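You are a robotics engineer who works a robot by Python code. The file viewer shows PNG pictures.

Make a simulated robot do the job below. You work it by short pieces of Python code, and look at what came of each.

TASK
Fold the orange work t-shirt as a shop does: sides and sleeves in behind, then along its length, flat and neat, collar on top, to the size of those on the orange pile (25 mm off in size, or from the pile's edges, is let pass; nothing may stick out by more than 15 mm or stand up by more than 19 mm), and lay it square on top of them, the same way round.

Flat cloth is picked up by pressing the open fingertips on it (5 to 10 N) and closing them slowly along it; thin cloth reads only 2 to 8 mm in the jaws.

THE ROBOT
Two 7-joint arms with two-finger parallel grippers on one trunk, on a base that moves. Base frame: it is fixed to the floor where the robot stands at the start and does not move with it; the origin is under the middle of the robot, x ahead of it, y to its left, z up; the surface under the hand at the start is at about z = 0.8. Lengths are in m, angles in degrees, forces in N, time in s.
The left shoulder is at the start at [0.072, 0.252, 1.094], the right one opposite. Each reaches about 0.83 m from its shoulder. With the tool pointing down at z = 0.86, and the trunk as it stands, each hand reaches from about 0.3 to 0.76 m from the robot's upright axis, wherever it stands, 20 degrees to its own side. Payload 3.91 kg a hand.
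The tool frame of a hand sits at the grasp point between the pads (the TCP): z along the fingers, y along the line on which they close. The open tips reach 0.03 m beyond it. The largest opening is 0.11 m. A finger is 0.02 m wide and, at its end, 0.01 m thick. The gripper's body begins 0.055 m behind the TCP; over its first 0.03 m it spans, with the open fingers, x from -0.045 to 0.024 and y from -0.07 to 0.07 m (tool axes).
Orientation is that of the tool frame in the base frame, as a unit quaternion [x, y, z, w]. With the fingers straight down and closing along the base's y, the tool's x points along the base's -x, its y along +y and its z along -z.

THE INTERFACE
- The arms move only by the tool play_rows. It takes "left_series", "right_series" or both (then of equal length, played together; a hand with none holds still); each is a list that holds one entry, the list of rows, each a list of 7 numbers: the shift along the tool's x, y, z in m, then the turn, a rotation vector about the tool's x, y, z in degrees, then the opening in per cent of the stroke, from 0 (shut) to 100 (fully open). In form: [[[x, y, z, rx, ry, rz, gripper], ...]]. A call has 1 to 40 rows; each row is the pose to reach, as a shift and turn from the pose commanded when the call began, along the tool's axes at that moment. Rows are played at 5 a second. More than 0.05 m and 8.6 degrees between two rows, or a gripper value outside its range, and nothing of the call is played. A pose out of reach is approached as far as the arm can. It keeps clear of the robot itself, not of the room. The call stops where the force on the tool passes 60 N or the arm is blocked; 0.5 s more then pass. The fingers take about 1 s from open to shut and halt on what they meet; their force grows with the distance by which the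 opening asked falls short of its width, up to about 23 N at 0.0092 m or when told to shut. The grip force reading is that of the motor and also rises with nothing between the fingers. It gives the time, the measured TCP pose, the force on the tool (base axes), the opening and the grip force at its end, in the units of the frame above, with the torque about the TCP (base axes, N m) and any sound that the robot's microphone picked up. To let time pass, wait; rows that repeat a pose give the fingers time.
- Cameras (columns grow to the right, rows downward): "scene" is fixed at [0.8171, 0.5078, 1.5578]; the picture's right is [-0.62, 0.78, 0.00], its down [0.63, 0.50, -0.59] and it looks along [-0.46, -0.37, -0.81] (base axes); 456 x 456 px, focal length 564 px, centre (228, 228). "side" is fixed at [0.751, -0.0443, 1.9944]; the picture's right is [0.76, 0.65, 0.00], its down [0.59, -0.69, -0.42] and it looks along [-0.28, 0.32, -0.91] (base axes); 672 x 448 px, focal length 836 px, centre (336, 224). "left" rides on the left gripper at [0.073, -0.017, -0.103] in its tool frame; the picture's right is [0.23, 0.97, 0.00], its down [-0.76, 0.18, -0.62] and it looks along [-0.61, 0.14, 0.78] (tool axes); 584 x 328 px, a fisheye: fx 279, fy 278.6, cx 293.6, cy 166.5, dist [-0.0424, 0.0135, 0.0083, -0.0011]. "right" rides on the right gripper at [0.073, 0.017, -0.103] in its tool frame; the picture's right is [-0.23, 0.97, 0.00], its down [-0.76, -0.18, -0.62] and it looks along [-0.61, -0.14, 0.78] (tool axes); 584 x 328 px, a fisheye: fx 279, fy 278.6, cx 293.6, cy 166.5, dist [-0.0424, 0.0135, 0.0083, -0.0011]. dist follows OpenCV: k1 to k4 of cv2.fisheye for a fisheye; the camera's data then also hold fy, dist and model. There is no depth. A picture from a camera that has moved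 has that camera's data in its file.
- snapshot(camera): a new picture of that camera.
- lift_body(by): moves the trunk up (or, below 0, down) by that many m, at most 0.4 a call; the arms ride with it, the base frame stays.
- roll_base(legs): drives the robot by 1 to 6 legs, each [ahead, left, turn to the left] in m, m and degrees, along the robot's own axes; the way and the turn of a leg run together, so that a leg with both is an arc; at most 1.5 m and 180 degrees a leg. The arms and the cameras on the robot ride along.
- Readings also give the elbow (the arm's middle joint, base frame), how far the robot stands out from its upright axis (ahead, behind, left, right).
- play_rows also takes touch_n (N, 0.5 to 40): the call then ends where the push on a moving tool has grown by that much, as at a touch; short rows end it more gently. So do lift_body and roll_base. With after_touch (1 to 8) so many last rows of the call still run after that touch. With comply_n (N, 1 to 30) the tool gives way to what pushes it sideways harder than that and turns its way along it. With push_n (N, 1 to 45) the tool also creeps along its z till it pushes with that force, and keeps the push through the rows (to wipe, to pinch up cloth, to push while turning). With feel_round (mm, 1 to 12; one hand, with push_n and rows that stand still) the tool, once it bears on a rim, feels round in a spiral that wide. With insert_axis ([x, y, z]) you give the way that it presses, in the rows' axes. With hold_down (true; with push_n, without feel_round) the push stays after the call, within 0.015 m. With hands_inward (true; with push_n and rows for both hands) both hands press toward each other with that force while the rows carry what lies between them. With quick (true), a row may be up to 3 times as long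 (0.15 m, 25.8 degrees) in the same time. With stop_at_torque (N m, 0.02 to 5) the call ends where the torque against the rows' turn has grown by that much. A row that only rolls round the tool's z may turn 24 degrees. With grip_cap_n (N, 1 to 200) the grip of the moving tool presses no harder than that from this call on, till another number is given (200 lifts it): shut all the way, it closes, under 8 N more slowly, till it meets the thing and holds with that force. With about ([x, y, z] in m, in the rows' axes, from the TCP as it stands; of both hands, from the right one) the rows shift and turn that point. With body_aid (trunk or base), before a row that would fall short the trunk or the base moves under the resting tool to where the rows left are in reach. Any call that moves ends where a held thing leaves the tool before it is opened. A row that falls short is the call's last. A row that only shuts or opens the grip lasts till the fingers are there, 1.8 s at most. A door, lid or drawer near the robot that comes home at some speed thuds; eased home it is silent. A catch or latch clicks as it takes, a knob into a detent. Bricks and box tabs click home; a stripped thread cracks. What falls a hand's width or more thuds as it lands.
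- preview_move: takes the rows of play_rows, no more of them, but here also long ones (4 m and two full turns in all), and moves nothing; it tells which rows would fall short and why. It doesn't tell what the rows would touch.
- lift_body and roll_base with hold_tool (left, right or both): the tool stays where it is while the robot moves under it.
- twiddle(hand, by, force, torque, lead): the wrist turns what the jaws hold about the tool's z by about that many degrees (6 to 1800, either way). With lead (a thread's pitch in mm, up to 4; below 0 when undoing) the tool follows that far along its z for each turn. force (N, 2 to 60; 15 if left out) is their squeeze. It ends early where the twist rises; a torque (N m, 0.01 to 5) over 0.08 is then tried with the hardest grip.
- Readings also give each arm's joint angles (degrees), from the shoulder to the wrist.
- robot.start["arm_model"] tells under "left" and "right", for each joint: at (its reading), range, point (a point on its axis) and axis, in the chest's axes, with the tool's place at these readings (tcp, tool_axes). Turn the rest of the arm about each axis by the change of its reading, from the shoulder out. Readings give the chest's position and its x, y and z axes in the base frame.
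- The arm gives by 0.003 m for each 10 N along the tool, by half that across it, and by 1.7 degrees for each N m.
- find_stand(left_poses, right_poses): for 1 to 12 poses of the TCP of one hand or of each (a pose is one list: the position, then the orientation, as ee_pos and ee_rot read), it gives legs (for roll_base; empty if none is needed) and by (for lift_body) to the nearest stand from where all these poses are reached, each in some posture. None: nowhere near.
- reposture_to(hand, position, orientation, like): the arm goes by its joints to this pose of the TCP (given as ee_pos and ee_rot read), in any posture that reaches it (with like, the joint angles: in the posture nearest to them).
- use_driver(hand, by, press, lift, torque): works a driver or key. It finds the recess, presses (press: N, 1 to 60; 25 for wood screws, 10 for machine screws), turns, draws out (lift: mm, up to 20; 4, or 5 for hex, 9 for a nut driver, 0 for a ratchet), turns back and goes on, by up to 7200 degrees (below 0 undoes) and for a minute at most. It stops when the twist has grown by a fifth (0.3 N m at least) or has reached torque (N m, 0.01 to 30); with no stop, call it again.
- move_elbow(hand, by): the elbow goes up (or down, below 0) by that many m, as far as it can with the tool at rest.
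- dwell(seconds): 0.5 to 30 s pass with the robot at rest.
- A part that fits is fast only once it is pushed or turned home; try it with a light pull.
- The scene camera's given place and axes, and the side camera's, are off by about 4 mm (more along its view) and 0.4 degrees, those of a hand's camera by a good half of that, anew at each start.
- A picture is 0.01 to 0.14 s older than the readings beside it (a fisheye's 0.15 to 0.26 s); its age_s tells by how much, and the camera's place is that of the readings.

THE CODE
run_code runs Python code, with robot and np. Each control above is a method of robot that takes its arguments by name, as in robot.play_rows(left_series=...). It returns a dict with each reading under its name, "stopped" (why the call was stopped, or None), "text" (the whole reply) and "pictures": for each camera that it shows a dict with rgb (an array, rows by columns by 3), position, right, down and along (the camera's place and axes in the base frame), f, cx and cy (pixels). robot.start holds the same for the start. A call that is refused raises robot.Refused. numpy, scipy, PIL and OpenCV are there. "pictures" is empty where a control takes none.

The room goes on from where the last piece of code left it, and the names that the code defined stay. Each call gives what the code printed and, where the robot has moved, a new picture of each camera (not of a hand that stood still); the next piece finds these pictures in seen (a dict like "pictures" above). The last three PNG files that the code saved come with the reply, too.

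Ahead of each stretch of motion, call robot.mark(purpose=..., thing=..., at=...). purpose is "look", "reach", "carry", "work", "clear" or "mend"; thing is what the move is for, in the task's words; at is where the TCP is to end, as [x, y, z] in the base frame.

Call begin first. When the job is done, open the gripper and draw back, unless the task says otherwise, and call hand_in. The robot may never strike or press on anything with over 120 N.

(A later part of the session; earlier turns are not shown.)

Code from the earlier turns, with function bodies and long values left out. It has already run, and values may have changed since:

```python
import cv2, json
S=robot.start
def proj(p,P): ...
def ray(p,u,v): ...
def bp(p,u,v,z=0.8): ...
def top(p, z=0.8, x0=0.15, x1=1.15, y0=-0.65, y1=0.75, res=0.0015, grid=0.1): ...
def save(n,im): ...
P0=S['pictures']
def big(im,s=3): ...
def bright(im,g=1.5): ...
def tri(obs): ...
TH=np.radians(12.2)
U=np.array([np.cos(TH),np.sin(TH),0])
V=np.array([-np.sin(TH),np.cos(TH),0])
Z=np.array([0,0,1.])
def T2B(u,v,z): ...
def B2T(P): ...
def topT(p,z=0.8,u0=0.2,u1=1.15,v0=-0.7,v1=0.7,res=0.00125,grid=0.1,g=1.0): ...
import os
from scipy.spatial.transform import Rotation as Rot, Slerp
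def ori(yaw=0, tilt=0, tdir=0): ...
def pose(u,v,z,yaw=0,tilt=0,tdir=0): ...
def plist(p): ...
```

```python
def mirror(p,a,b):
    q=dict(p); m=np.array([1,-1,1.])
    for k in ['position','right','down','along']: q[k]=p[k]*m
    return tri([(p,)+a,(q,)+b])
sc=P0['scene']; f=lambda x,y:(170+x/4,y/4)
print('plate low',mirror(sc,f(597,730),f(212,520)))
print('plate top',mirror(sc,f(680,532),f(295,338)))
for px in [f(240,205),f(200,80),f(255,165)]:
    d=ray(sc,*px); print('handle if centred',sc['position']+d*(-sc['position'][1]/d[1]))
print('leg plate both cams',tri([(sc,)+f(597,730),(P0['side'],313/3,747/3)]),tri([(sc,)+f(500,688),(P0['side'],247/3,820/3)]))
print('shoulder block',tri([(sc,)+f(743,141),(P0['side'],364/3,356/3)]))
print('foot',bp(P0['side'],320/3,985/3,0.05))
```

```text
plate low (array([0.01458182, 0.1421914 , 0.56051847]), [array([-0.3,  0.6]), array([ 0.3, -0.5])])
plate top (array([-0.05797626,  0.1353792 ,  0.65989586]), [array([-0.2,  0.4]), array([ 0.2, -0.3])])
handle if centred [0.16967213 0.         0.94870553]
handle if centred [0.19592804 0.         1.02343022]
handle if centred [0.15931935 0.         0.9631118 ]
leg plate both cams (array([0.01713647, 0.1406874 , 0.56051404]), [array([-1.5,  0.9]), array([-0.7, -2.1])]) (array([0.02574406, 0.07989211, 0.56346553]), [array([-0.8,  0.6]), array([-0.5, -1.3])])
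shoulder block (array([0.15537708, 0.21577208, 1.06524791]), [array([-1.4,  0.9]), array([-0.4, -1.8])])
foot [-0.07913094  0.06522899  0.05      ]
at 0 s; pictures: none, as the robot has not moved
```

```python
from scipy.optimize import least_squares
AM=S['arm_model']
def rodr(a,t):
    K=np.array([[0,-a[2],a[1]],[a[2],0,-a[0]],[-a[1],a[0],0]]); return np.eye(3)+np.sin(t)*K+(1-np.cos(t))*K@K
def fk(h,q):
    m=AM[h]; R=np.eye(3); t=np.zeros(3); pts=[]
    for i in range(7):
        a=np.array(m['axis'][i]);a=a/np.linalg.norm(a);p=np.array(m['point'][i])
        pts.append(R@p+t)
        Ri=rodr(a,np.radians(q[i]-m['at'][i])); t=R@(p-Ri@p)+t; R=R@Ri
    return R@np.array(m['tcp'])+t, R@np.array(m['tool_axes']).T, pts
CA0=np.array(S['chest axes']).T; CP0=np.array(S['chest position'])
for h in ['left','right']:
    p,R,pts=fk(h,S[h+'_joint angles']); print(CP0+CA0@p,S[h+'_ee_pos'],Rot.from_matrix(CA0@R).as_quat(),CP0+CA0@pts[3])
def chest_at(u,v,head=0,dz=0):
    Rz=Rot.from_rotvec([0,0,TH+np.radians(head)]).as_matrix()
    return T2B(u,v,dz)+Rz@(CP0-np.array([-0.0024,0,0])),Rz@CA0
def ik(h,ps,ch,q0,wm=0.002):
    cp,ca=ch; pt=ca.T@(ps[0]-cp); Rt=ca.T@ps[1].as_matrix(); rg=np.array(AM[h]['range']); mid=rg.mean(1); hw=(rg[:,1]-rg[:,0])/2
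    q0=np.clip(q0,rg[:,0]+1.01,rg[:,1]-1.01)
    def r(q):
        p,R,_=fk(h,q)
        return np.r_[(p-pt)*10,Rot.from_matrix(Rt.T@R).as_rotvec()*2,wm*(q-q0)/30,wm*3*((q-mid)/hw)**5]
    s=least_squares(r,q0,bounds=(rg[:,0]+1,rg[:,1]-1),max_nfev=60)
    p,R,pts=fk(h,s.x)
    return s.x,np.linalg.norm(p-pt),np.degrees(Rot.from_matrix(Rt.T@R).magnitude()),B2T(cp+ca@pts[3])
def interp(a,b,s):
    return (a[0]+(b[0]-a[0])*s, Slerp([0,1],Rot.concatenate([a[1],b[1]]))(s))
def follow(h,keys,ch,q0,n=5,show=True):
    q=np.array(q0,float)
    for a,b in zip(keys[:-1],keys[1:]):
        worst=0
        for s in np.linspace(0,1,n+1)[1:]:
            q,e,er,el=ik(h,interp(a,b,s),ch,q); worst=max(worst,e+er/1000)
        if show: print(h,np.round(B2T(b[0]),2),'q',np.round(q).astype(int),'err %.4f %.1f worst %.4f'%(e,er,worst),'elbow',np.round(el,2))
    return q
def at_q(h,q,ch):
    p,R,_=fk(h,q); return (ch[0]+ch[1]@p,Rot.from_matrix(ch[1]@R))
for ub in [0.14,0.17]:
  ch=chest_at(ub,0.1375); print('base u',ub)
  for h,v,yaw in [('left',.455,-90),('right',-.18,90),('left',.455,90),('right',-.18,-90)]:
    q0=S[h+'_joint angles']; print(' yaw',yaw)
    follow(h,[at_q(h,q0,ch),pose(.794,v,.9,yaw),pose(.794,v,.83,yaw),pose(.83,v,1.1,yaw,35),pose(.9,v,1.37,yaw,70),pose(.68,v,1.12,yaw,60),pose(.46,v,.9,yaw,45)],ch,q0)
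```

```text
[0.34783331 0.38869657 1.1120592 ] [0.3479, 0.3886, 1.1122] [ 1.49232659e-03  9.99989071e-01  4.39056610e-03 -5.94722950e-04] [0.10248214 0.55759922 1.22532371]
[ 0.52057533 -0.00837085  1.10634556] [0.5203, -0.0085, 1.106] [-2.25645442e-03  9.99997426e-01 -2.07951851e-04 -1.16390427e-04] [ 0.37115302 -0.27261516  1.24109332]
base u 0.14
 yaw -90
left [0.79 0.45 0.9 ] q [-51 146  70  60 104 -81 -66] err 0.0000 0.0 worst 0.0000 elbow [0.5  0.55 1.13]
left [0.79 0.45 0.83] q [-62 146  79  58  95 -79 -66] err 0.0000 0.0 worst 0.0000 elbow [0.51 0.55 1.08]
left [0.83 0.46 1.1 ] q [-34 137  76  78  88 -69 -54] err 0.0000 0.0 worst 0.0000 elbow [0.45 0.6  1.2 ]
left [0.9  0.46 1.37] q [-26 146  90  56  74 -53 -63] err 0.0153 3.3 worst 0.0186 elbow [0.46 0.55 1.25]
left [0.68 0.46 1.12] q [-21 109  71 129  58 -66 -24] err 0.0000 0.0 worst 0.0000 elbow [0.33 0.69 1.17]
left [0.46 0.46 0.9 ] q [ 10  42  32 143  64 -87 -74] err 0.0742 18.2 worst 0.0924 elbow [0.16 0.63 0.86]
 yaw 90
right [ 0.79 -0.18  0.9 ] q [ 151   34 -146  103 -114   43 -171] err 0.0562 38.2 worst 0.0944 elbow [ 0.47 -0.29  1.22]
right [ 0.79 -0.18  0.83] q [ 142   34 -146   98 -119   38 -171] err 0.0492 35.0 worst 0.0923 elbow [ 0.49 -0.29  1.18]
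right [ 0.83 -0.18  1.1 ] q [ 169   37 -146  102 -124   39 -171] err 0.0376 26.5 worst 0.0792 elbow [ 0.42 -0.3   1.28]
right [ 0.9  -0.18  1.37] q [ 169   26 -144   63 -136   14 -171] err 0.0391 22.3 worst 0.0704 elbow [ 0.43 -0.24  1.31]
right [ 0.68 -0.18  1.12] q [ 169   62 -130  134 -143   67 -171] err 0.0312 13.6 worst 0.0590 elbow [ 0.35 -0.4   1.22]
right [ 0.46 -0.18  0.9 ] q [ 156   61 -146  143 -132   67 -171] err 0.1046 18.4 worst 0.1230 elbow [ 0.37 -0.4   1.18]
 yaw 90
left [0.79 0.45 0.9 ] q [-50 146  70  60 104 -81 114] err 0.0000 0.0 worst 0.0000 elbow [0.5  0.55 1.13]
left [0.79 0.45 0.83] q [-62 146  79  59  95 -79 114] err 0.0000 0.0 worst 0.0000 elbow [0.51 0.55 1.08]
left [0.83 0.46 1.1 ] q [-34 137  76  78  88 -69 126] err 0.0000 0.0 worst 0.0000 elbow [0.45 0.6  1.2 ]
left [0.9  0.46 1.37] q [-26 146  90  56  74 -53 117] err 0.0153 3.3 worst 0.0186 elbow [0.46 0.55 1.25]
left [0.68 0.46 1.12] q [-31 108  82 129  57 -69 154] err 0.0000 0.0 worst 0.0000 elbow [0.33 0.7  1.15]
left [0.46 0.46 0.9 ] q [ 10  42  32 143  64 -87 106] err 0.0743 18.2 worst 0.0925 elbow [0.16 0.63 0.86]
 yaw -90
right [ 0.79 -0.18  0.9 ] q [ 126   35 -103   60  -81   84  -65] err 0.0000 0.0 worst 0.0000 elbow [ 0.5  -0.28  1.12]
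right [ 0.79 -0.18  0.83] q [117  34 -98  58 -87  80 -66] err 0.0000 0.0 worst 0.0000 elbow [ 0.51 -0.28  1.07]
right [ 0.83 -0.18  1.1 ] q [ 135   44  -85   78 -103   78  -56] err 0.0000 0.0 worst 0.0000 elbow [ 0.47 -0.32  1.16]
right [ 0.9  -0.18  1.37] q [ 146   26  -67   45 -120   63  -73] err 0.0000 0.0 worst 0.0000 elbow [ 0.49 -0.24  1.24]
right [ 0.68 -0.18  1.12] q [ 124   71  -70  129 -125   76  -31] err 0.0000 0.0 worst 0.0000 elbow [ 0.35 -0.42  1.11]
right [ 0.46 -0.18  0.9 ] q [  53  111  -50  143 -125   24  -33] err 0.0742 18.2 worst 0.0923 elbow [ 0.2  -0.43  1.19]
base u 0.17
 yaw -90
left [0.79 0.45 0.9 ] q [-46 141  65  72 106 -78 -61] err 0.0000 0.0 worst 0.0000 elbow [0.52 0.58 1.15]
left [0.79 0.45 0.83] q [-53 142  63  70 103 -71 -61] err 0.0000 0.0 worst 0.0000 elbow [0.52 0.57 1.11]
left [0.83 0.46 1.1 ] q [-30 132  73  86  88 -69 -50] err 0.0000 0.0 worst 0.0000 elbow [0.46 0.62 1.21]
left [0.9  0.46 1.37] q [-24 146  90  58  75 -59 -62] err 0.0004 0.1 worst 0.0004 elbow [0.48 0.55 1.26]
left [0.68 0.46 1.12] q [-19 106  72 134  59 -69 -23] err 0.0000 0.0 worst 0.0000 elbow [0.34 0.7  1.16]
left [0.46 0.46 0.9 ] q [-12  43  45 143  76 -69 -84] err 0.0835 21.7 worst 0.1051 elbow [0.11 0.63 0.91]
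 yaw 90
right [ 0.79 -0.18  0.9 ] q [ 153   36 -146  108 -113   46 -171] err 0.0551 36.0 worst 0.0911 elbow [ 0.49 -0.3   1.22]
right [ 0.79 -0.18  0.83] q [ 143   36 -146  103 -118   41 -171] err 0.0478 32.8 worst 0.0889 elbow [ 0.51 -0.29  1.18]
right [ 0.83 -0.18  1.1 ] q [ 169   38 -146  105 -125   41 -171] err 0.0457 25.0 worst 0.0762 elbow [ 0.44 -0.31  1.28]
right [ 0.9  -0.18  1.37] q [ 169   35 -132   76 -144   27 -171] err 0.0395 24.6 worst 0.0735 elbow [ 0.45 -0.29  1.29]
right [ 0.68 -0.18  1.12] q [ 169   64 -126  140 -141   73 -171] err 0.0334 14.1 worst 0.0627 elbow [ 0.37 -0.4   1.21]
right [ 0.46 -0.18  0.9 ] q [ 157   58 -146  143 -124   68 -171] err 0.1200 24.0 worst 0.1441 elbow [ 0.41 -0.39  1.19]
 yaw 90
left [0.79 0.45 0.9 ] q [-45 142  63  72 107 -77 119] err 0.0000 0.0 worst 0.0000 elbow [0.52 0.58 1.15]
left [0.79 0.45 0.83] q [-53 142  63  70 104 -71 119] err 0.0000 0.0 worst 0.0000 elbow [0.52 0.57 1.11]
left [0.83 0.46 1.1 ] q [-30 132  73  86  88 -69 130] err 0.0000 0.0 worst 0.0000 elbow [0.46 0.62 1.21]
left [0.9  0.46 1.37] q [-24 146  90  58  75 -59 118] err 0.0003 0.1 worst 0.0004 elbow [0.48 0.55 1.26]
left [0.68 0.46 1.12] q [-29 105  83 134  58 -71 155] err 0.0000 0.0 worst 0.0000 elbow [0.34 0.7  1.15]
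left [0.46 0.46 0.9 ] q [-12  43  45 143  76 -69  96] err 0.0835 21.7 worst 0.1052 elbow [0.11 0.63 0.91]
 yaw -90
right [ 0.79 -0.18  0.9 ] q [ 127   41 -103   72  -82   84  -60] err 0.0000 0.0 worst 0.0000 elbow [ 0.52 -0.31  1.12]
right [ 0.79 -0.18  0.83] q [117  40 -98  70 -89  80 -60] err 0.0000 0.0 worst 0.0000 elbow [ 0.52 -0.31  1.08]
right [ 0.83 -0.18  1.1 ] q [ 135   49  -84   86 -103   80  -52] err 0.0000 0.0 worst 0.0000 elbow [ 0.48 -0.34  1.16]
right [ 0.9  -0.18  1.37] q [ 145   32  -65   57 -121   68  -67] err 0.0000 0.0 worst 0.0000 elbow [ 0.51 -0.27  1.23]
right [ 0.68 -0.18  1.12] q [ 124   74  -68  134 -123   77  -29] err 0.0000 0.0 worst 0.0000 elbow [ 0.36 -0.43  1.11]
right [ 0.46 -0.18  0.9 ] q [  60  118  -68  143 -133    7  -35] err 0.0834 21.6 worst 0.1051 elbow [ 0.19 -0.42  1.21]
at 0 s; pictures: none, as the robot has not moved
```

```python
from scipy.interpolate import PchipInterpolator, CubicSpline
from scipy.spatial.transform import RotationSpline
ST={'r':S}
def upd(r):
    d=dict(ST['r']); d.update(r); ST['r']=d; return r
def cur(h):
    r=ST['r']; return (np.array(r[h+'_ee_pos']),Rot.from_quat(r[h+'_ee_rot']))
def tipof(p): return p[0]+p[1].apply([0,0,0.03])
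def tpose(u,v,z,yaw=0,tilt=0,tdir=0):
    R=ori(yaw,tilt,tdir); return (T2B(u,v,z)-R.apply([0,0,0.03]),R)
def rep(r=None):
    r=r or ST['r']
    print('t',r.get('t'),'stopped',r.get('stopped'))
    for h in ['left','right']:
        if h+'_ee_pos' in r:
            p=(np.array(r[h+'_ee_pos']),Rot.from_quat(r[h+'_ee_rot']))
            print(h,'tip',np.round(B2T(tipof(p)),4),'zax',np.round(B2T(p[1].apply([0,0,1])),2),'F',np.round(B2T(r[h+'_force']),1),'open',r[h+'_opening'],'ff',r[h+'_finger_force'],'q',np.round(r[h+'_joint angles']).astype(int),'elb',np.round(B2T(r[h+'_elbow']),2))
    if 'robot x, y, heading' in r:
        b=r['robot x, y, heading']; print('base',np.round(B2T([b[0],b[1],0])[:2],3),round(b[2]-12.2,1),'chest',np.round(B2T(r['chest position']),3),r['chest axes'][0],r.get('trunk travel left (down, up)'))
def leg_to(u,v,head=0):
    b=ST['r']['robot x, y, heading']; d=T2B(u,v,0)[:2]-np.array(b[:2]); h0=np.radians(b[2]); dh=TH+np.radians(head)-h0
    a=h0+dh/2; k=1 if abs(dh)<1e-6 else (dh/2)/np.sin(dh/2)
    return [float(k*(d[0]*np.cos(a)+d[1]*np.sin(a))),float(k*(-d[0]*np.sin(a)+d[1]*np.cos(a))),float(np.degrees(dh))]
def torows(h,poses,grips,start=None):
    p0,R0=start or cur(h); out=[]
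    for (p,R),g in zip(poses,grips):
        out.append([float(x) for x in R0.inv().apply(p-p0)]+[float(x) for x in np.degrees((R0.inv()*R).as_rotvec())]+[float(np.clip(g,0,100))])
    return out
def ease(n,a=0.25):
    t=np.linspace(0,1,2001); w=np.minimum(1,np.minimum(t,1-t)/a+0.25); s=np.r_[0,np.cumsum((w[1:]+w[:-1])/2)]; s/=s[-1]
    return np.interp(np.arange(1,n+1)/n,t,s)
def plan(keys,grips,step=0.035,astep=6,n=None):
    # keys: {hand:[poses]} (same count), grips {hand:[g0,g1..]} incl. the start value
    K={h:[cur(h)]+list(k) for h,k in keys.items()}; m=len(next(iter(K.values())))
    seg=[max(max(np.linalg.norm(k[i+1][0]-k[i][0])/step,np.degrees((k[i][1].inv()*k[i+1][1]).magnitude())/astep,0.05) for k in K.values()) for i in range(m-1)]
    T=np.r_[0,np.cumsum(seg)]; n=n or max(2,int(np.ceil(T[-1]*1.2)))
    ts=ease(n)*T[-1]; out={}
    for h,k in K.items():
        tp=PchipInterpolator(T,np.array([tipof(p) for p in k]))(ts)
        Rs=Slerp(T,Rot.concatenate([p[1] for p in k]))(np.clip(ts,0,T[-1]))
        g=grips[h]; g=np.interp(ts,T,g) if hasattr(g,'__len__') else [g]*n
        out[h+'_series']=[torows(h,[(tp[i]-Rs[i].apply([0,0,0.03]),Rs[i]) for i in range(n)],g)]
    return out
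def play(pl,**k):
    r=upd(robot.play_rows(**pl,**k)); rep(r); return r
def prev(pl): print(len(next(iter(pl.values()))[0]),'rows:',robot.preview_move(**pl)['text'])
def mark(purpose,thing,p): robot.mark(purpose=purpose,thing=thing,at=[float(x) for x in (p[0] if isinstance(p,tuple) else p)])
mark('reach','orange work t-shirt',tpose(.792,.455,.80,-90))
print(leg_to(0.15,0.1375))
r=upd(robot.roll_base(legs=[leg_to(0.15,0.1375)])); rep(r); print(r['text'])
```

```text
[0.13729230088881125, 0.15237063847701876, 12.1]
t 2.1 stopped None
left tip [0.5002 0.5227 1.0827] zax [ 0.    0.01 -1.  ] F [-0.2 -0.3  0.1] open 0.1099 ff 0.2 q [  28  111   30  120  122 -102   39] elb [0.26 0.69 1.23]
right tip [0.6694 0.1239 1.0764] zax [-0. -0. -1.] F [-0.1  0.1 -0.1] open 0.1099 ff 0.0 q [ 147    9  -94   73  -65   98 -115] elb [ 0.52 -0.14  1.24]
base [0.152 0.141] -0.6 chest [0.204 0.137 1.104] [0.8464, 0.1756, -0.5028] [-0.358, 0.157]
t: 2.1
left_ee_pos: [0.3785, 0.6164, 1.1127]
left_ee_rot: [-0.1, 0.995, 0.004, 0.0]
left_force: [-0.1, -0.3, 0.1]
left_torque: [0.04, 0.0, 0.0]
left_opening: 0.1099
left_finger_force: 0.2
left_joint angles: [28.3, 110.9, 30.0, 120.2, 122.3, -101.8, 39.4]
left_elbow: [0.1051, 0.733, 1.226]
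right_ee_pos: [0.6281, 0.2626, 1.1064]
right_ee_rot: [-0.104, 0.995, -0.001, 0.0]
right_force: [-0.1, 0.1, -0.1]
right_torque: [-0.02, 0.0, 0.0]
right_opening: 0.1099
right_finger_force: 0.0
right_joint angles: [146.8, 8.7, -93.5, 73.4, -64.9, 98.0, -114.6]
right_elbow: [0.5361, -0.0262, 1.241]
trunk travel left (down, up): [-0.358, 0.157]
robot x, y, heading: [0.1192, 0.1697, 11.6]
stands out: [0.57, 0.3, 0.64, 0.34]
chest position: [0.1703, 0.1766, 1.1037]
chest axes: [[0.8464, 0.1756, -0.5028], [-0.2029, 0.9792, 0.0005], [0.4924, 0.1016, 0.8644]]
at 2 s; pictures: scene, right, left, side
```

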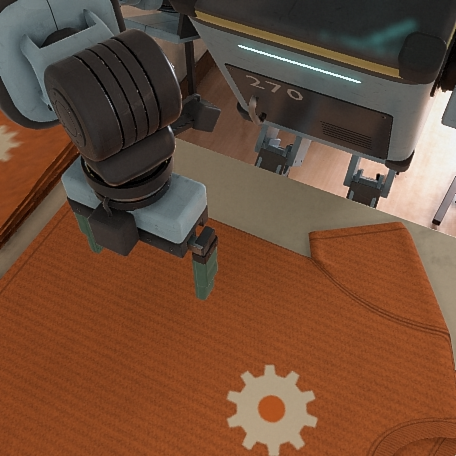

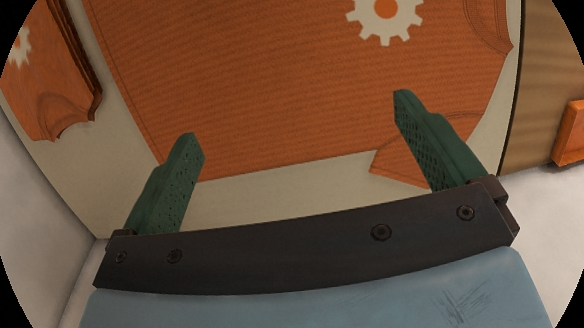

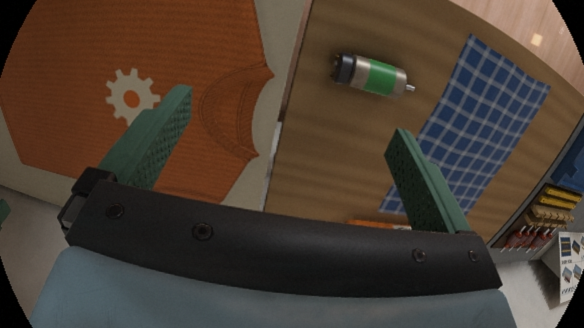

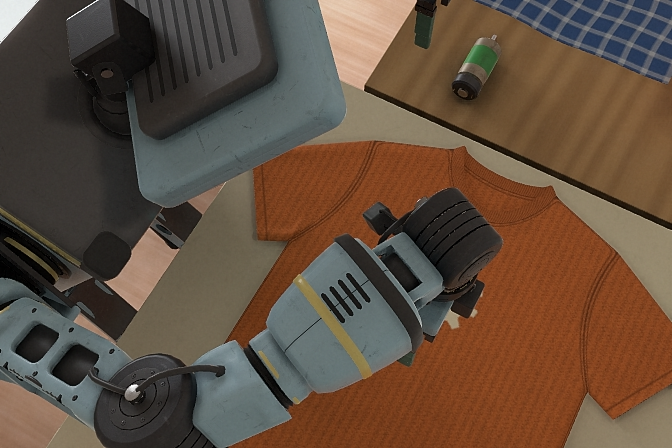

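```python
P1=dict(seen)
pl=plan({'left':[tpose(.72,.47,.93,-70),tpose(.792,.455,.835,-90)],'right':[tpose(.77,-.11,.93,-70),tpose(.792,-.178,.835,-90)]},{'left':[100,50,45],'right':[100,50,45]})
prev(pl)
pl2=plan({'left':[tpose(.792,.455,.8,-90),tpose(.83,.455,1.05,-90,30),tpose(.89,.455,1.34,-90,60)],'right':[tpose(.792,-.178,.8,-90),tpose(.83,-.178,1.05,-90,30),tpose(.89,-.178,1.34,-90,60)]},{'left':0,'right':0},n=35)
prev(pl2)
save('a.png',topT(P1['right'],z=0.804,g=1.3))
```

```text
19 rows: every row is in reach
35 rows: left hand would fall short: row 35 (row 35: joint 2 at its end (1 is at the shoulder); short by 0.007 m and 1.0 degrees; another posture of the arm reaches the last pose; with body_aid the robot looks for a place from which the rows are in reach)
at 2 s; pictures: scene, side, a.png
```

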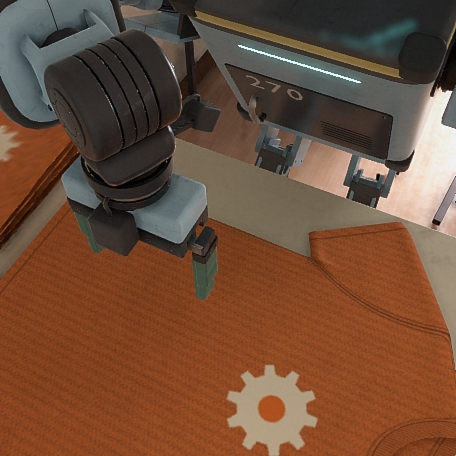

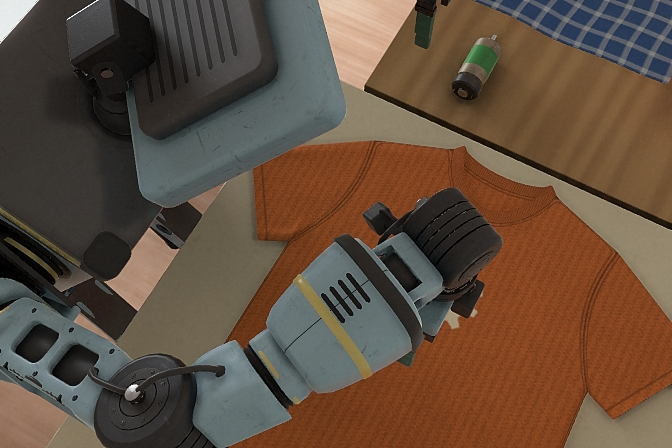

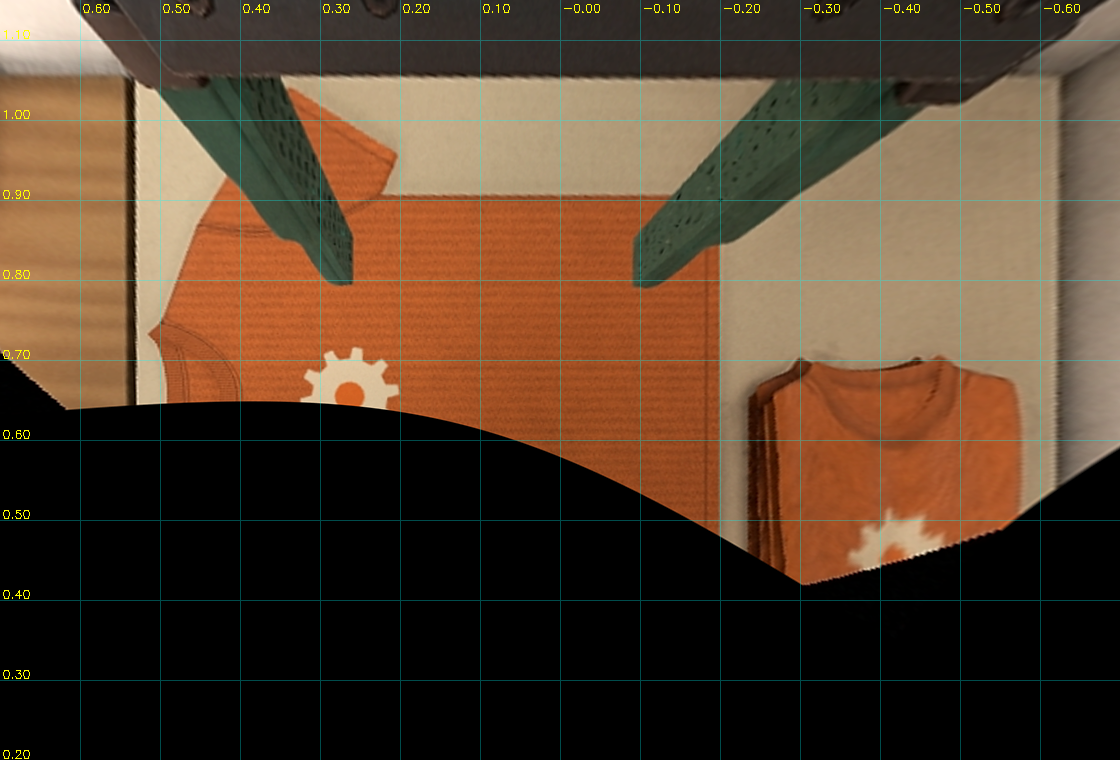

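```python
mark('reach','orange work t-shirt',tpose(.792,.455,.80,-90))
r=play(pl)
```

```text
t 6.5 stopped None
left tip [0.7926 0.4562 0.8343] zax [-0.01 -0.   -1.  ] F [ 0.3 -0.2 -0.5] open 0.0493 ff 0.0 q [-46 147  53  64 115 -70 -67] elb [0.51 0.55 1.15]
right tip [ 0.7934 -0.1763  0.8345] zax [ 0.  0. -1.] F [0.  0.  0.1] open 0.049 ff 0.0 q [ 127   34 -112   63  -76   76  -65] elb [ 0.51 -0.28  1.12]
base [0.153 0.141] -0.6 chest [0.205 0.137 1.105] [0.8467, 0.1755, -0.5023] [-0.358, 0.157]
at 6 s; pictures: scene, right, left, side
```

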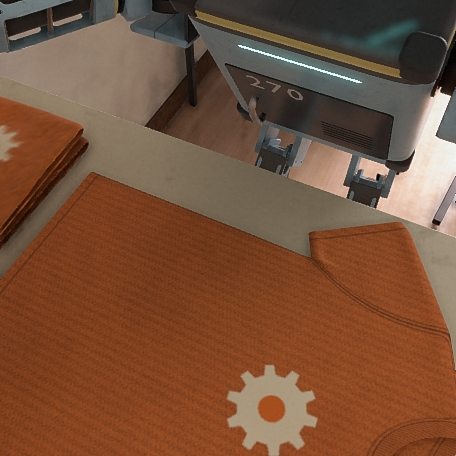

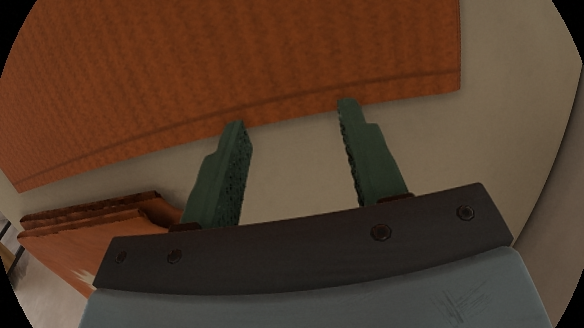

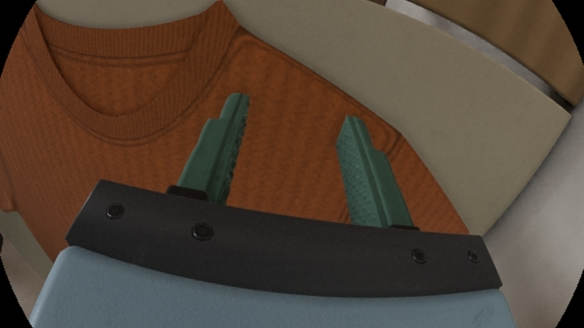

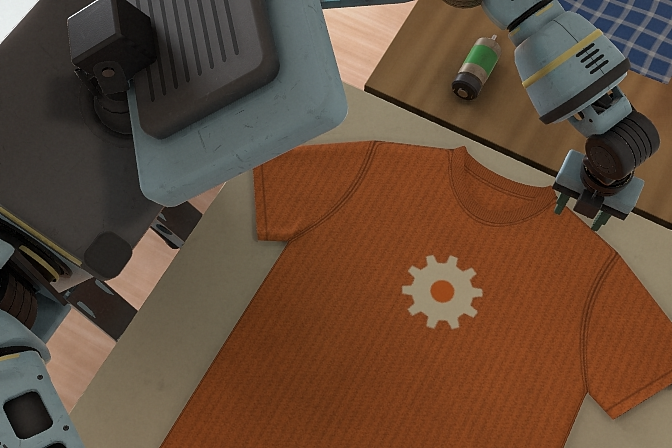

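```python
P2=dict(seen)
def footprint(p,tipT,op,yaw,im,s=1,col=(255,255,0)):
    R=ori(yaw); c=T2B(*tipT)
    for sg in (1,-1):
        q=np.array([c+R.apply([x,sg*y,0]) for x,y in [(-.01,op/2),(.01,op/2),(.01,op/2+.01),(-.01,op/2+.01)]])
        u,v=proj(p,q); cv2.polylines(im,[np.int32(np.c_[u+.5,v+.5]*s)],True,col,1)
a=bright(big(P2['left']['rgb'],2.5),1.6); footprint(P2['left'],(.792,.455,.803),.049,-90,a,2.5); save('a.png',a)
b=bright(big(P2['right']['rgb'],2.5),1.8); footprint(P2['right'],(.792,-.178,.803),.049,-90,b,2.5); save('b.png',b)
for px in [(460,89),(20,192),(400,96)]: print(B2T(bp(P2['right'],*px,0.802)))
for px in [(222,0),(242,25),(402,132)]: print(B2T(bp(P2['left'],*px,0.804)))
```

```text
[ 0.91360519 -0.18955114  0.802     ]
[ 0.40485757 -0.18943089  0.802     ]
[ 0.86460816 -0.18870638  0.802     ]
[0.73769476 0.51075336 0.804     ]
[0.75205502 0.49711131 0.804     ]
[0.87330759 0.45093654 0.804     ]
at 6 s; pictures: a.png, b.png
```

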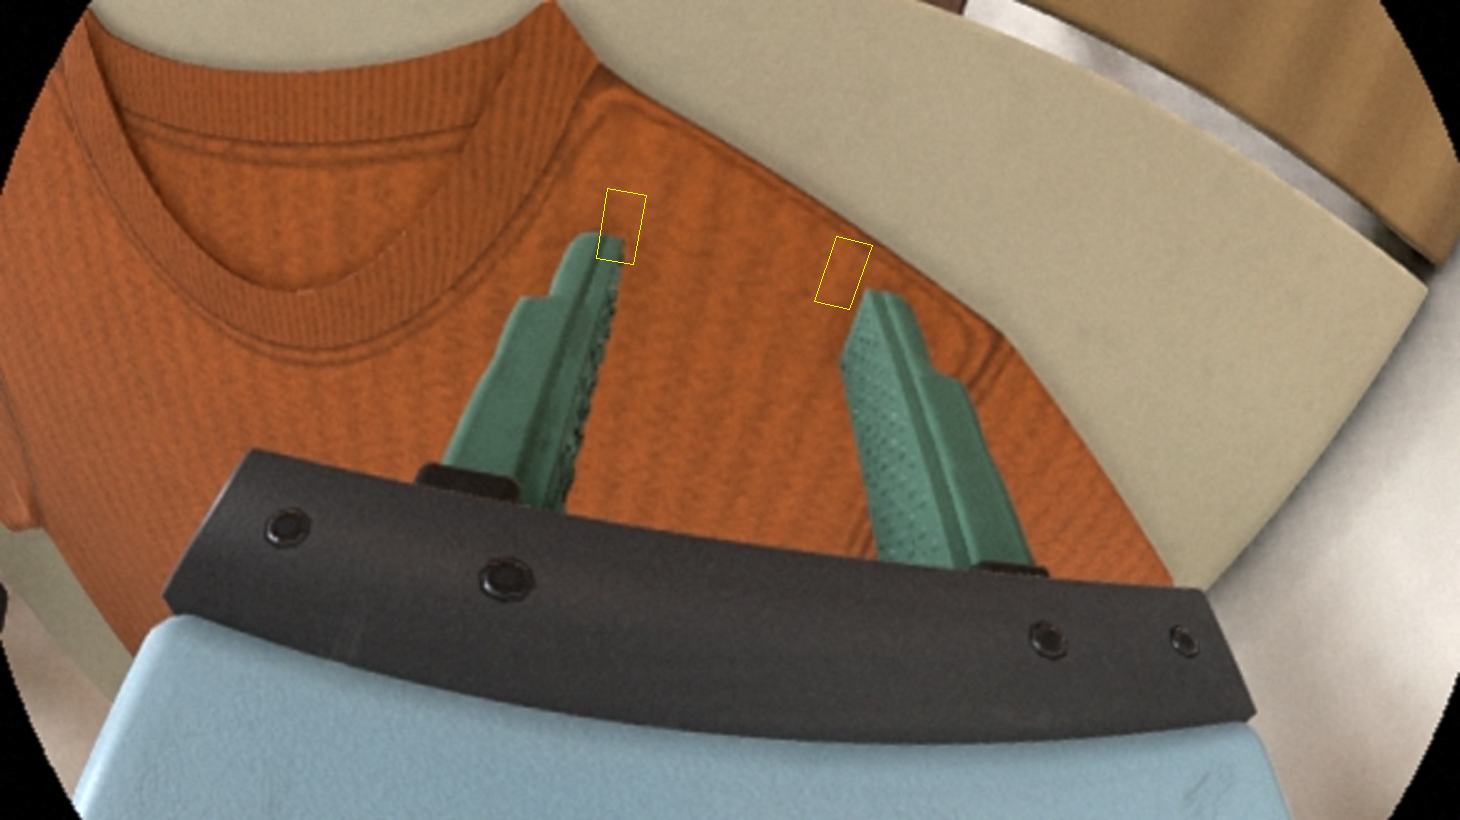

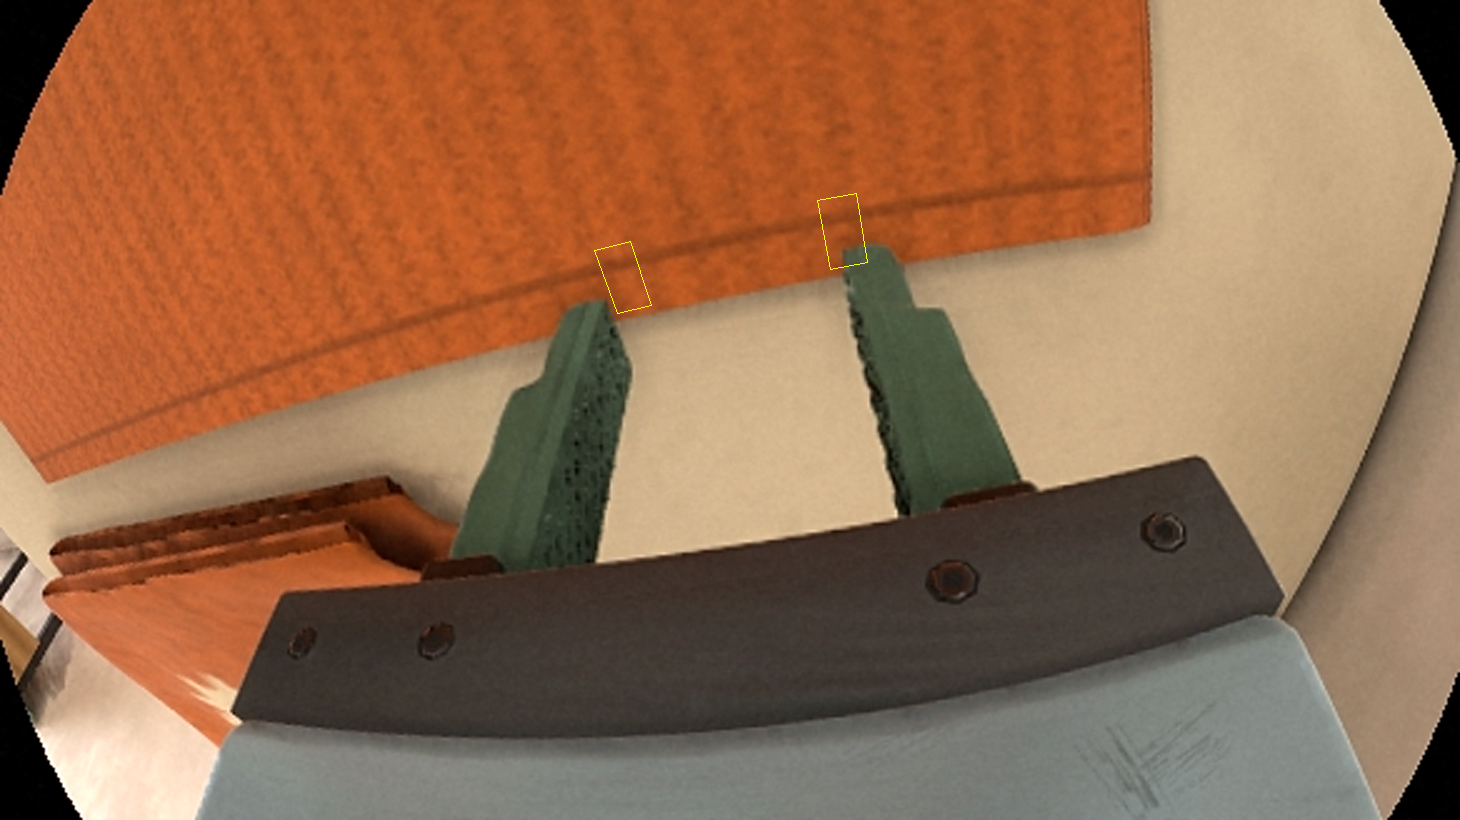

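```python
pl=plan({'left':[tpose(.7995,.454,.809,-90)],'right':[tpose(.7995,-.174,.809,-90)]},{'left':45,'right':45},n=4)
r=play(pl)
still=lambda gs:[[[0,0,0,0,0,0,float(g)] for g in gs]]
r=play({'left_series':still([45]*6),'right_series':still([45]*6)},push_n=7); print(r['text'])
```

```text
t 7.7 stopped None
left tip [0.7996 0.4538 0.8092] zax [ 0.  0. -1.] F [ 0.4 -0.1 -0.3] open 0.0493 ff 0.1 q [-52 147  62  61 108 -72 -66] elb [0.52 0.55 1.12]
right tip [ 0.7989 -0.1752  0.8085] zax [-0. -0. -1.] F [0.  0.1 0.2] open 0.049 ff 0.1 q [ 125   32 -113   59  -76   74  -66] elb [ 0.52 -0.27  1.1 ]
base [0.153 0.141] -0.6 chest [0.205 0.137 1.103] [0.8457, 0.1754, -0.504] [-0.358, 0.157]
t 9.0 stopped None
left tip [0.799  0.4541 0.8023] zax [ 0. -0. -1.] F [1.  0.5 7.5] open 0.049 ff 0.0 q [-53 147  61  60 108 -71 -66] elb [0.52 0.55 1.11]
right tip [ 0.7995 -0.1751  0.8052] zax [ 0. -0. -1.] F [-0.3 -0.6  7.6] open 0.049 ff 0.0 q [ 124   32 -113   59  -76   74  -66] elb [ 0.52 -0.27  1.1 ]
base [0.153 0.141] -0.6 chest [0.204 0.138 1.103] [0.8463, 0.1754, -0.5031] [-0.358, 0.157]
t: 9.0
left_ee_pos: [0.6849, 0.6127, 0.8323]
left_ee_rot: [0.627, 0.779, 0.001, 0.001]
left_force: [0.9, 0.7, 7.5]
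left_mean force: [0.79, 0.11, 3.77]
left_torque: [-0.05, 0.19, -0.01]
left_opening: 0.049
left_finger_force: 0.0
left_joint angles: [-53.3, 147.0, 61.4, 60.5, 107.8, -71.2, -66.2]
left_elbow: [0.392, 0.643, 1.1121]
right_ee_pos: [0.8183, -0.0021, 0.8352]
right_ee_rot: [0.628, 0.778, 0.0, 0.002]
right_force: [-0.2, -0.7, 7.6]
right_mean force: [-0.07, -0.36, 4.67]
right_torque: [-0.07, 0.04, 0.01]
right_opening: 0.049
right_finger_force: 0.0
right_joint angles: [124.2, 31.7, -112.9, 58.9, -76.1, 74.1, -66.0]
right_elbow: [0.5619, -0.1542, 1.102]
left joints allow a turn about the tool's z of: [100.0, -230.0]
right joints allow a turn about the tool's z of: [240.0, -100.0]
trunk travel left (down, up): [-0.358, 0.157]
robot x, y, heading: [0.1196, 0.1701, 11.6]
stands out: [0.71, 0.3, 0.49, 0.48]
chest position: [0.1702, 0.1775, 1.103]
chest axes: [[0.8463, 0.1754, -0.5031], [-0.203, 0.9792, 0.0], [0.4926, 0.1021, 0.8642]]
at 9 s; pictures: scene, right, left, side
```

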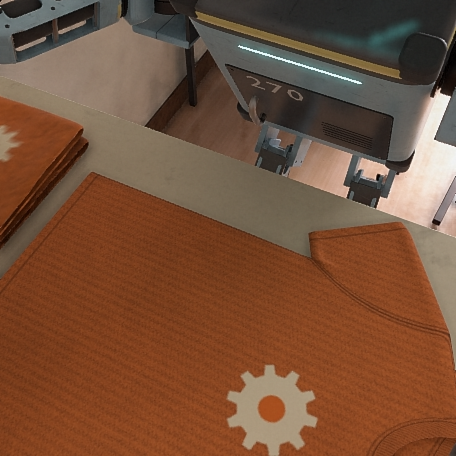

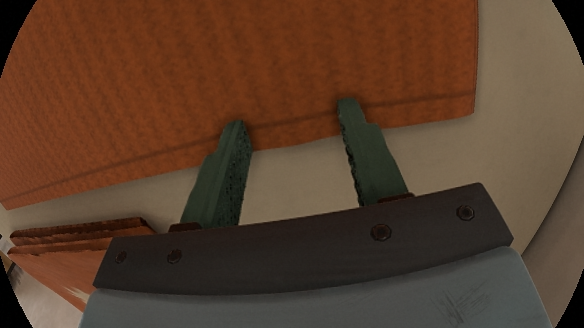

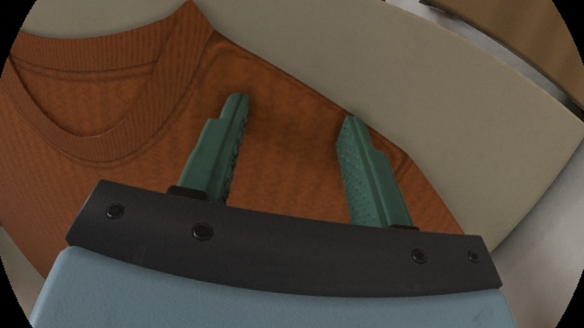

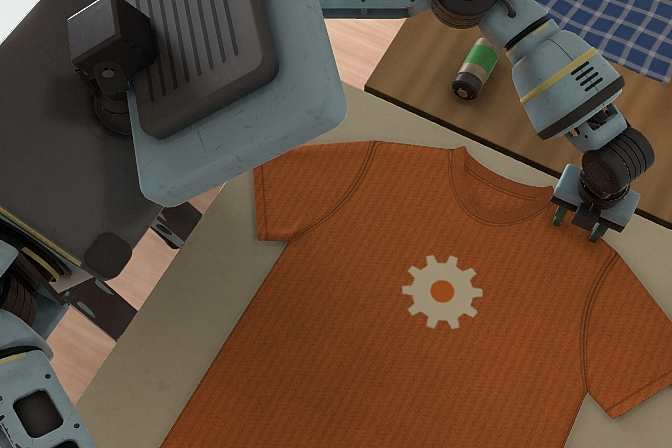

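```python
P3=dict(seen)
gs=[40,35,30,25,20,15,10,5,0,0]
r=play({'left_series':still(gs),'right_series':still(gs)},push_n=7)
def views(r=None,names=('left','right'),s=2.5,g=1.7):
    ps=(r or ST['r'])['pictures']
    for k in names: save('v_%s.png'%k,bright(big(ps[k]['rgb'],s),g))
views(r)
```

```text
t 17.6 stopped None
left tip [0.7993 0.4538 0.8023] zax [ 0. -0. -1.] F [-1.4 -0.4  6.7] open 0.0075 ff 4.2 q [-53 147  61  60 108 -71 -66] elb [0.52 0.55 1.11]
right tip [ 0.7998 -0.174   0.8054] zax [ 0. -0. -1.] F [-0.1  0.6  6.9] open 0.0078 ff 3.3 q [ 124   32 -113   59  -76   74  -66] elb [ 0.52 -0.27  1.1 ]
base [0.153 0.141] -0.6 chest [0.204 0.138 1.103] [0.8463, 0.1754, -0.503] [-0.358, 0.157]
Traceback (most recent call last):
  File "code15", line 8, in <module>
    views(r)
    ~~~~~^^^
  File "code15", line 7, in views
    for k in names: save('v_%s.png'%k,bright(big(ps[k]['rgb'],s),g))
                                                 ~~^^^
KeyError: 'left'
at 18 s; pictures: scene, right, left, side
```

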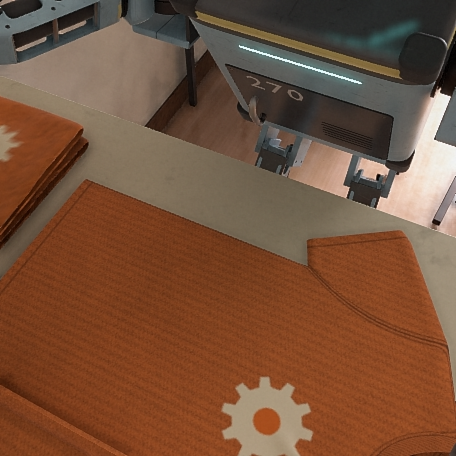

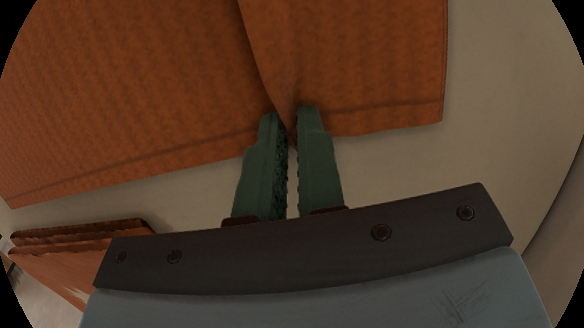

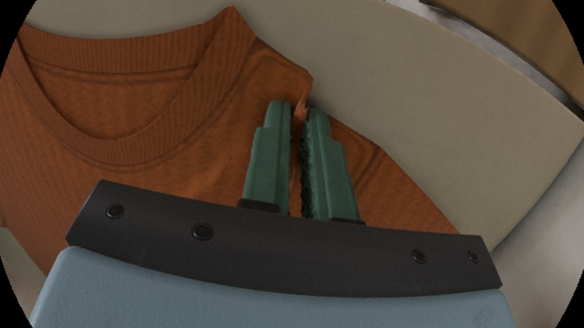

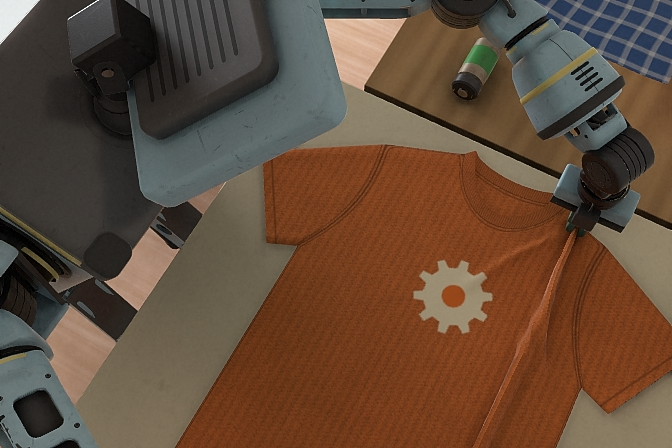

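```python
P4=dict(seen)
def views(ps,names=('left','right'),s=2.5,g=1.7):
    for k in names: save('v_%s.png'%k,bright(big(ps[k]['rgb'],s),g))
print(r['text'])
save('a.png',np.hstack([bright(big(P4['left']['rgb'][40:220,210:390],4),1.8),bright(big(P4['right']['rgb'][40:220,210:390],4),1.8)]))
```

```text
t: 17.6
left_ee_pos: [0.6852, 0.6125, 0.8323]
left_ee_rot: [0.627, 0.779, 0.001, 0.002]
left_force: [-1.3, -0.7, 6.7]
left_mean force: [-0.98, -0.71, 6.86]
left_torque: [-0.03, 0.1, -0.01]
left_opening: 0.0075
left_finger_force: 4.2
left_joint angles: [-53.3, 147.0, 61.4, 60.4, 107.8, -71.1, -66.2]
left_elbow: [0.392, 0.6429, 1.111]
right_ee_pos: [0.8184, -0.001, 0.8354]
right_ee_rot: [0.627, 0.779, 0.0, 0.002]
right_force: [-0.2, 0.6, 6.9]
right_mean force: [-0.21, 0.29, 6.87]
right_torque: [0.0, 0.05, 0.0]
right_opening: 0.0078
right_finger_force: 3.3
right_joint angles: [124.1, 31.6, -112.8, 58.7, -76.2, 74.1, -66.0]
right_elbow: [0.5619, -0.1531, 1.1011]
left joints allow a turn about the tool's z of: [100.0, -230.0]
right joints allow a turn about the tool's z of: [240.0, -100.0]
trunk travel left (down, up): [-0.358, 0.157]
robot x, y, heading: [0.1195, 0.1701, 11.6]
stands out: [0.71, 0.3, 0.49, 0.48]
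chest position: [0.17, 0.1775, 1.103]
chest axes: [[0.8463, 0.1754, -0.503], [-0.203, 0.9792, 0.0], [0.4925, 0.1021, 0.8643]]
at 18 s; pictures: a.png
```

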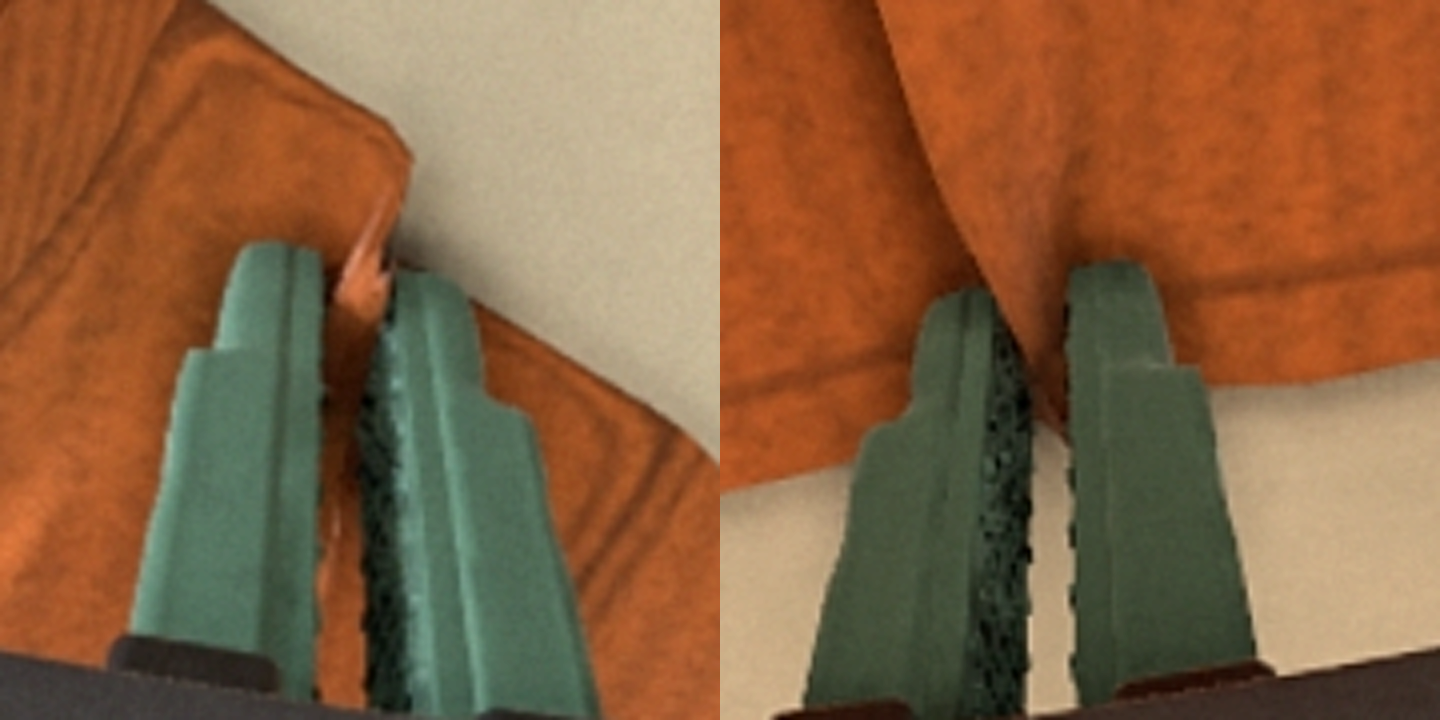

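```python
VL,VR=0.4545,-0.175
mark('work','orange work t-shirt',tpose(.88,VL,1.34,-90,60))
pl=plan({'left':[tpose(.80,VL,.82,-90),tpose(.805,VL,.98,-90,15)],'right':[tpose(.80,VR,.823,-90),tpose(.805,VR,.983,-90,15)]},{'left':0,'right':0},step=0.018)
r=play(pl)
```

```text
t 20.6 stopped None
left tip [0.8058 0.4539 0.976 ] zax [ 0.26  0.01 -0.96] F [ 0.4 -0.6 -0.9] open 0.0035 ff 22.8 q [-34 138  64  78 101 -74 -57] elb [0.47 0.59 1.2 ]
right tip [ 0.8058 -0.1753  0.9788] zax [ 0.25 -0.   -0.97] F [-0.1  0.7 -0.4] open 0.0043 ff 23.1 q [ 142   40 -110   76  -81   77  -57] elb [ 0.47 -0.31  1.19]
base [0.153 0.141] -0.6 chest [0.205 0.137 1.104] [0.846, 0.1754, -0.5035] [-0.358, 0.157]
at 21 s; pictures: scene, right, left, side
```

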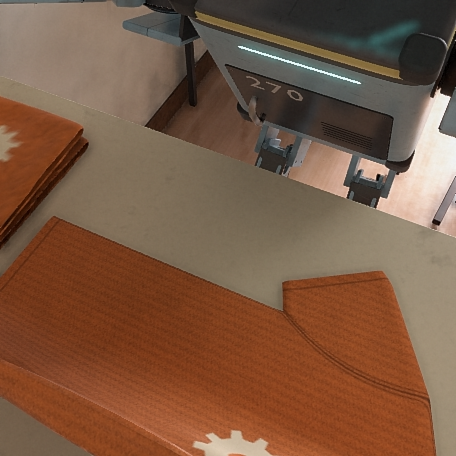

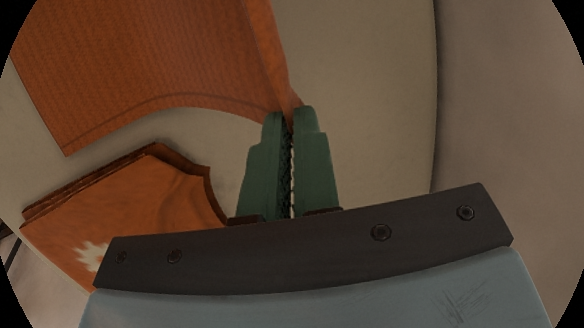

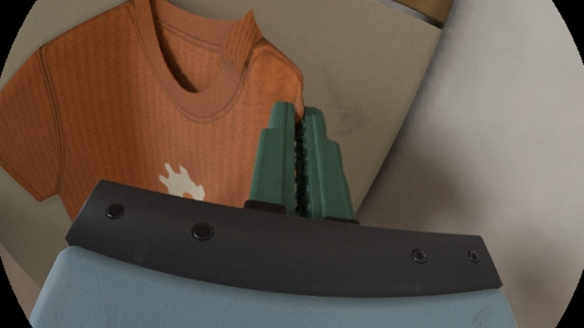

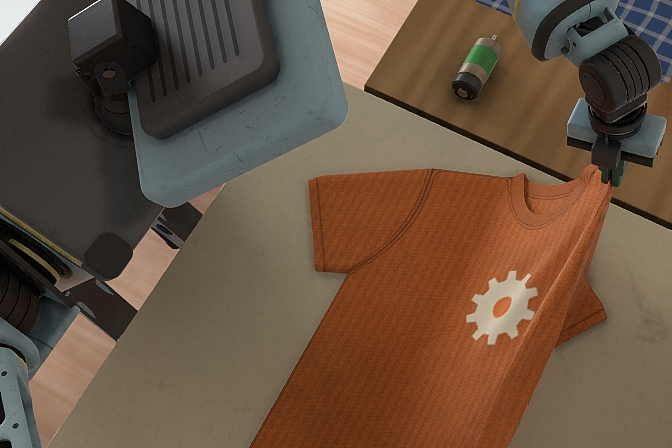

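```python
P5=dict(seen)
for ut,zt,tl in [(.88,1.345,55),(.88,1.345,45),(.87,1.345,50)]:
    pl=plan({'left':[tpose(.84,VL,1.17,-90,35),tpose(ut,VL,zt,-90,tl)],'right':[tpose(.84,VR,1.173,-90,35),tpose(ut,VR,zt+.003,-90,tl)]},{'left':0,'right':0},step=0.022)
    prev(pl)
```

```text
20 rows: left hand would fall short: row 17, 18, 19, 20 (row 17: joint 2 at its end (1 is at the shoulder); short by 0.007 m and 1.0 degrees; another posture of the arm reaches the last pose; with body_aid the robot looks for a place from which the rows are in reach)
21 rows: left hand would fall short: row 15, 16, 17, 18, 19, 20, 21 (row 15: joint 2 at its end (1 is at the shoulder); short by 0.004 m and 0.0 degrees; the last pose is in reach with the trunk moved by 0.05 m; with body_aid the robot looks for a place from which the rows are in reach)
right hand would fall short: row 20, 21 (row 20: the arm is stretched; short by 0.005 m and 0.0 degrees; the last pose is in reach with the trunk moved by 0.05 m; with body_aid the robot looks for a place from which the rows are in reach)
20 rows: left hand would fall short: row 16, 17, 18, 19, 20 (row 16: joint 2 at its end (1 is at the shoulder); short by 0.008 m and 1.0 degrees; another posture of the arm reaches the last pose; with body_aid the robot looks for a place from which the rows are in reach)
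at 22 s; pictures: scene, side
```

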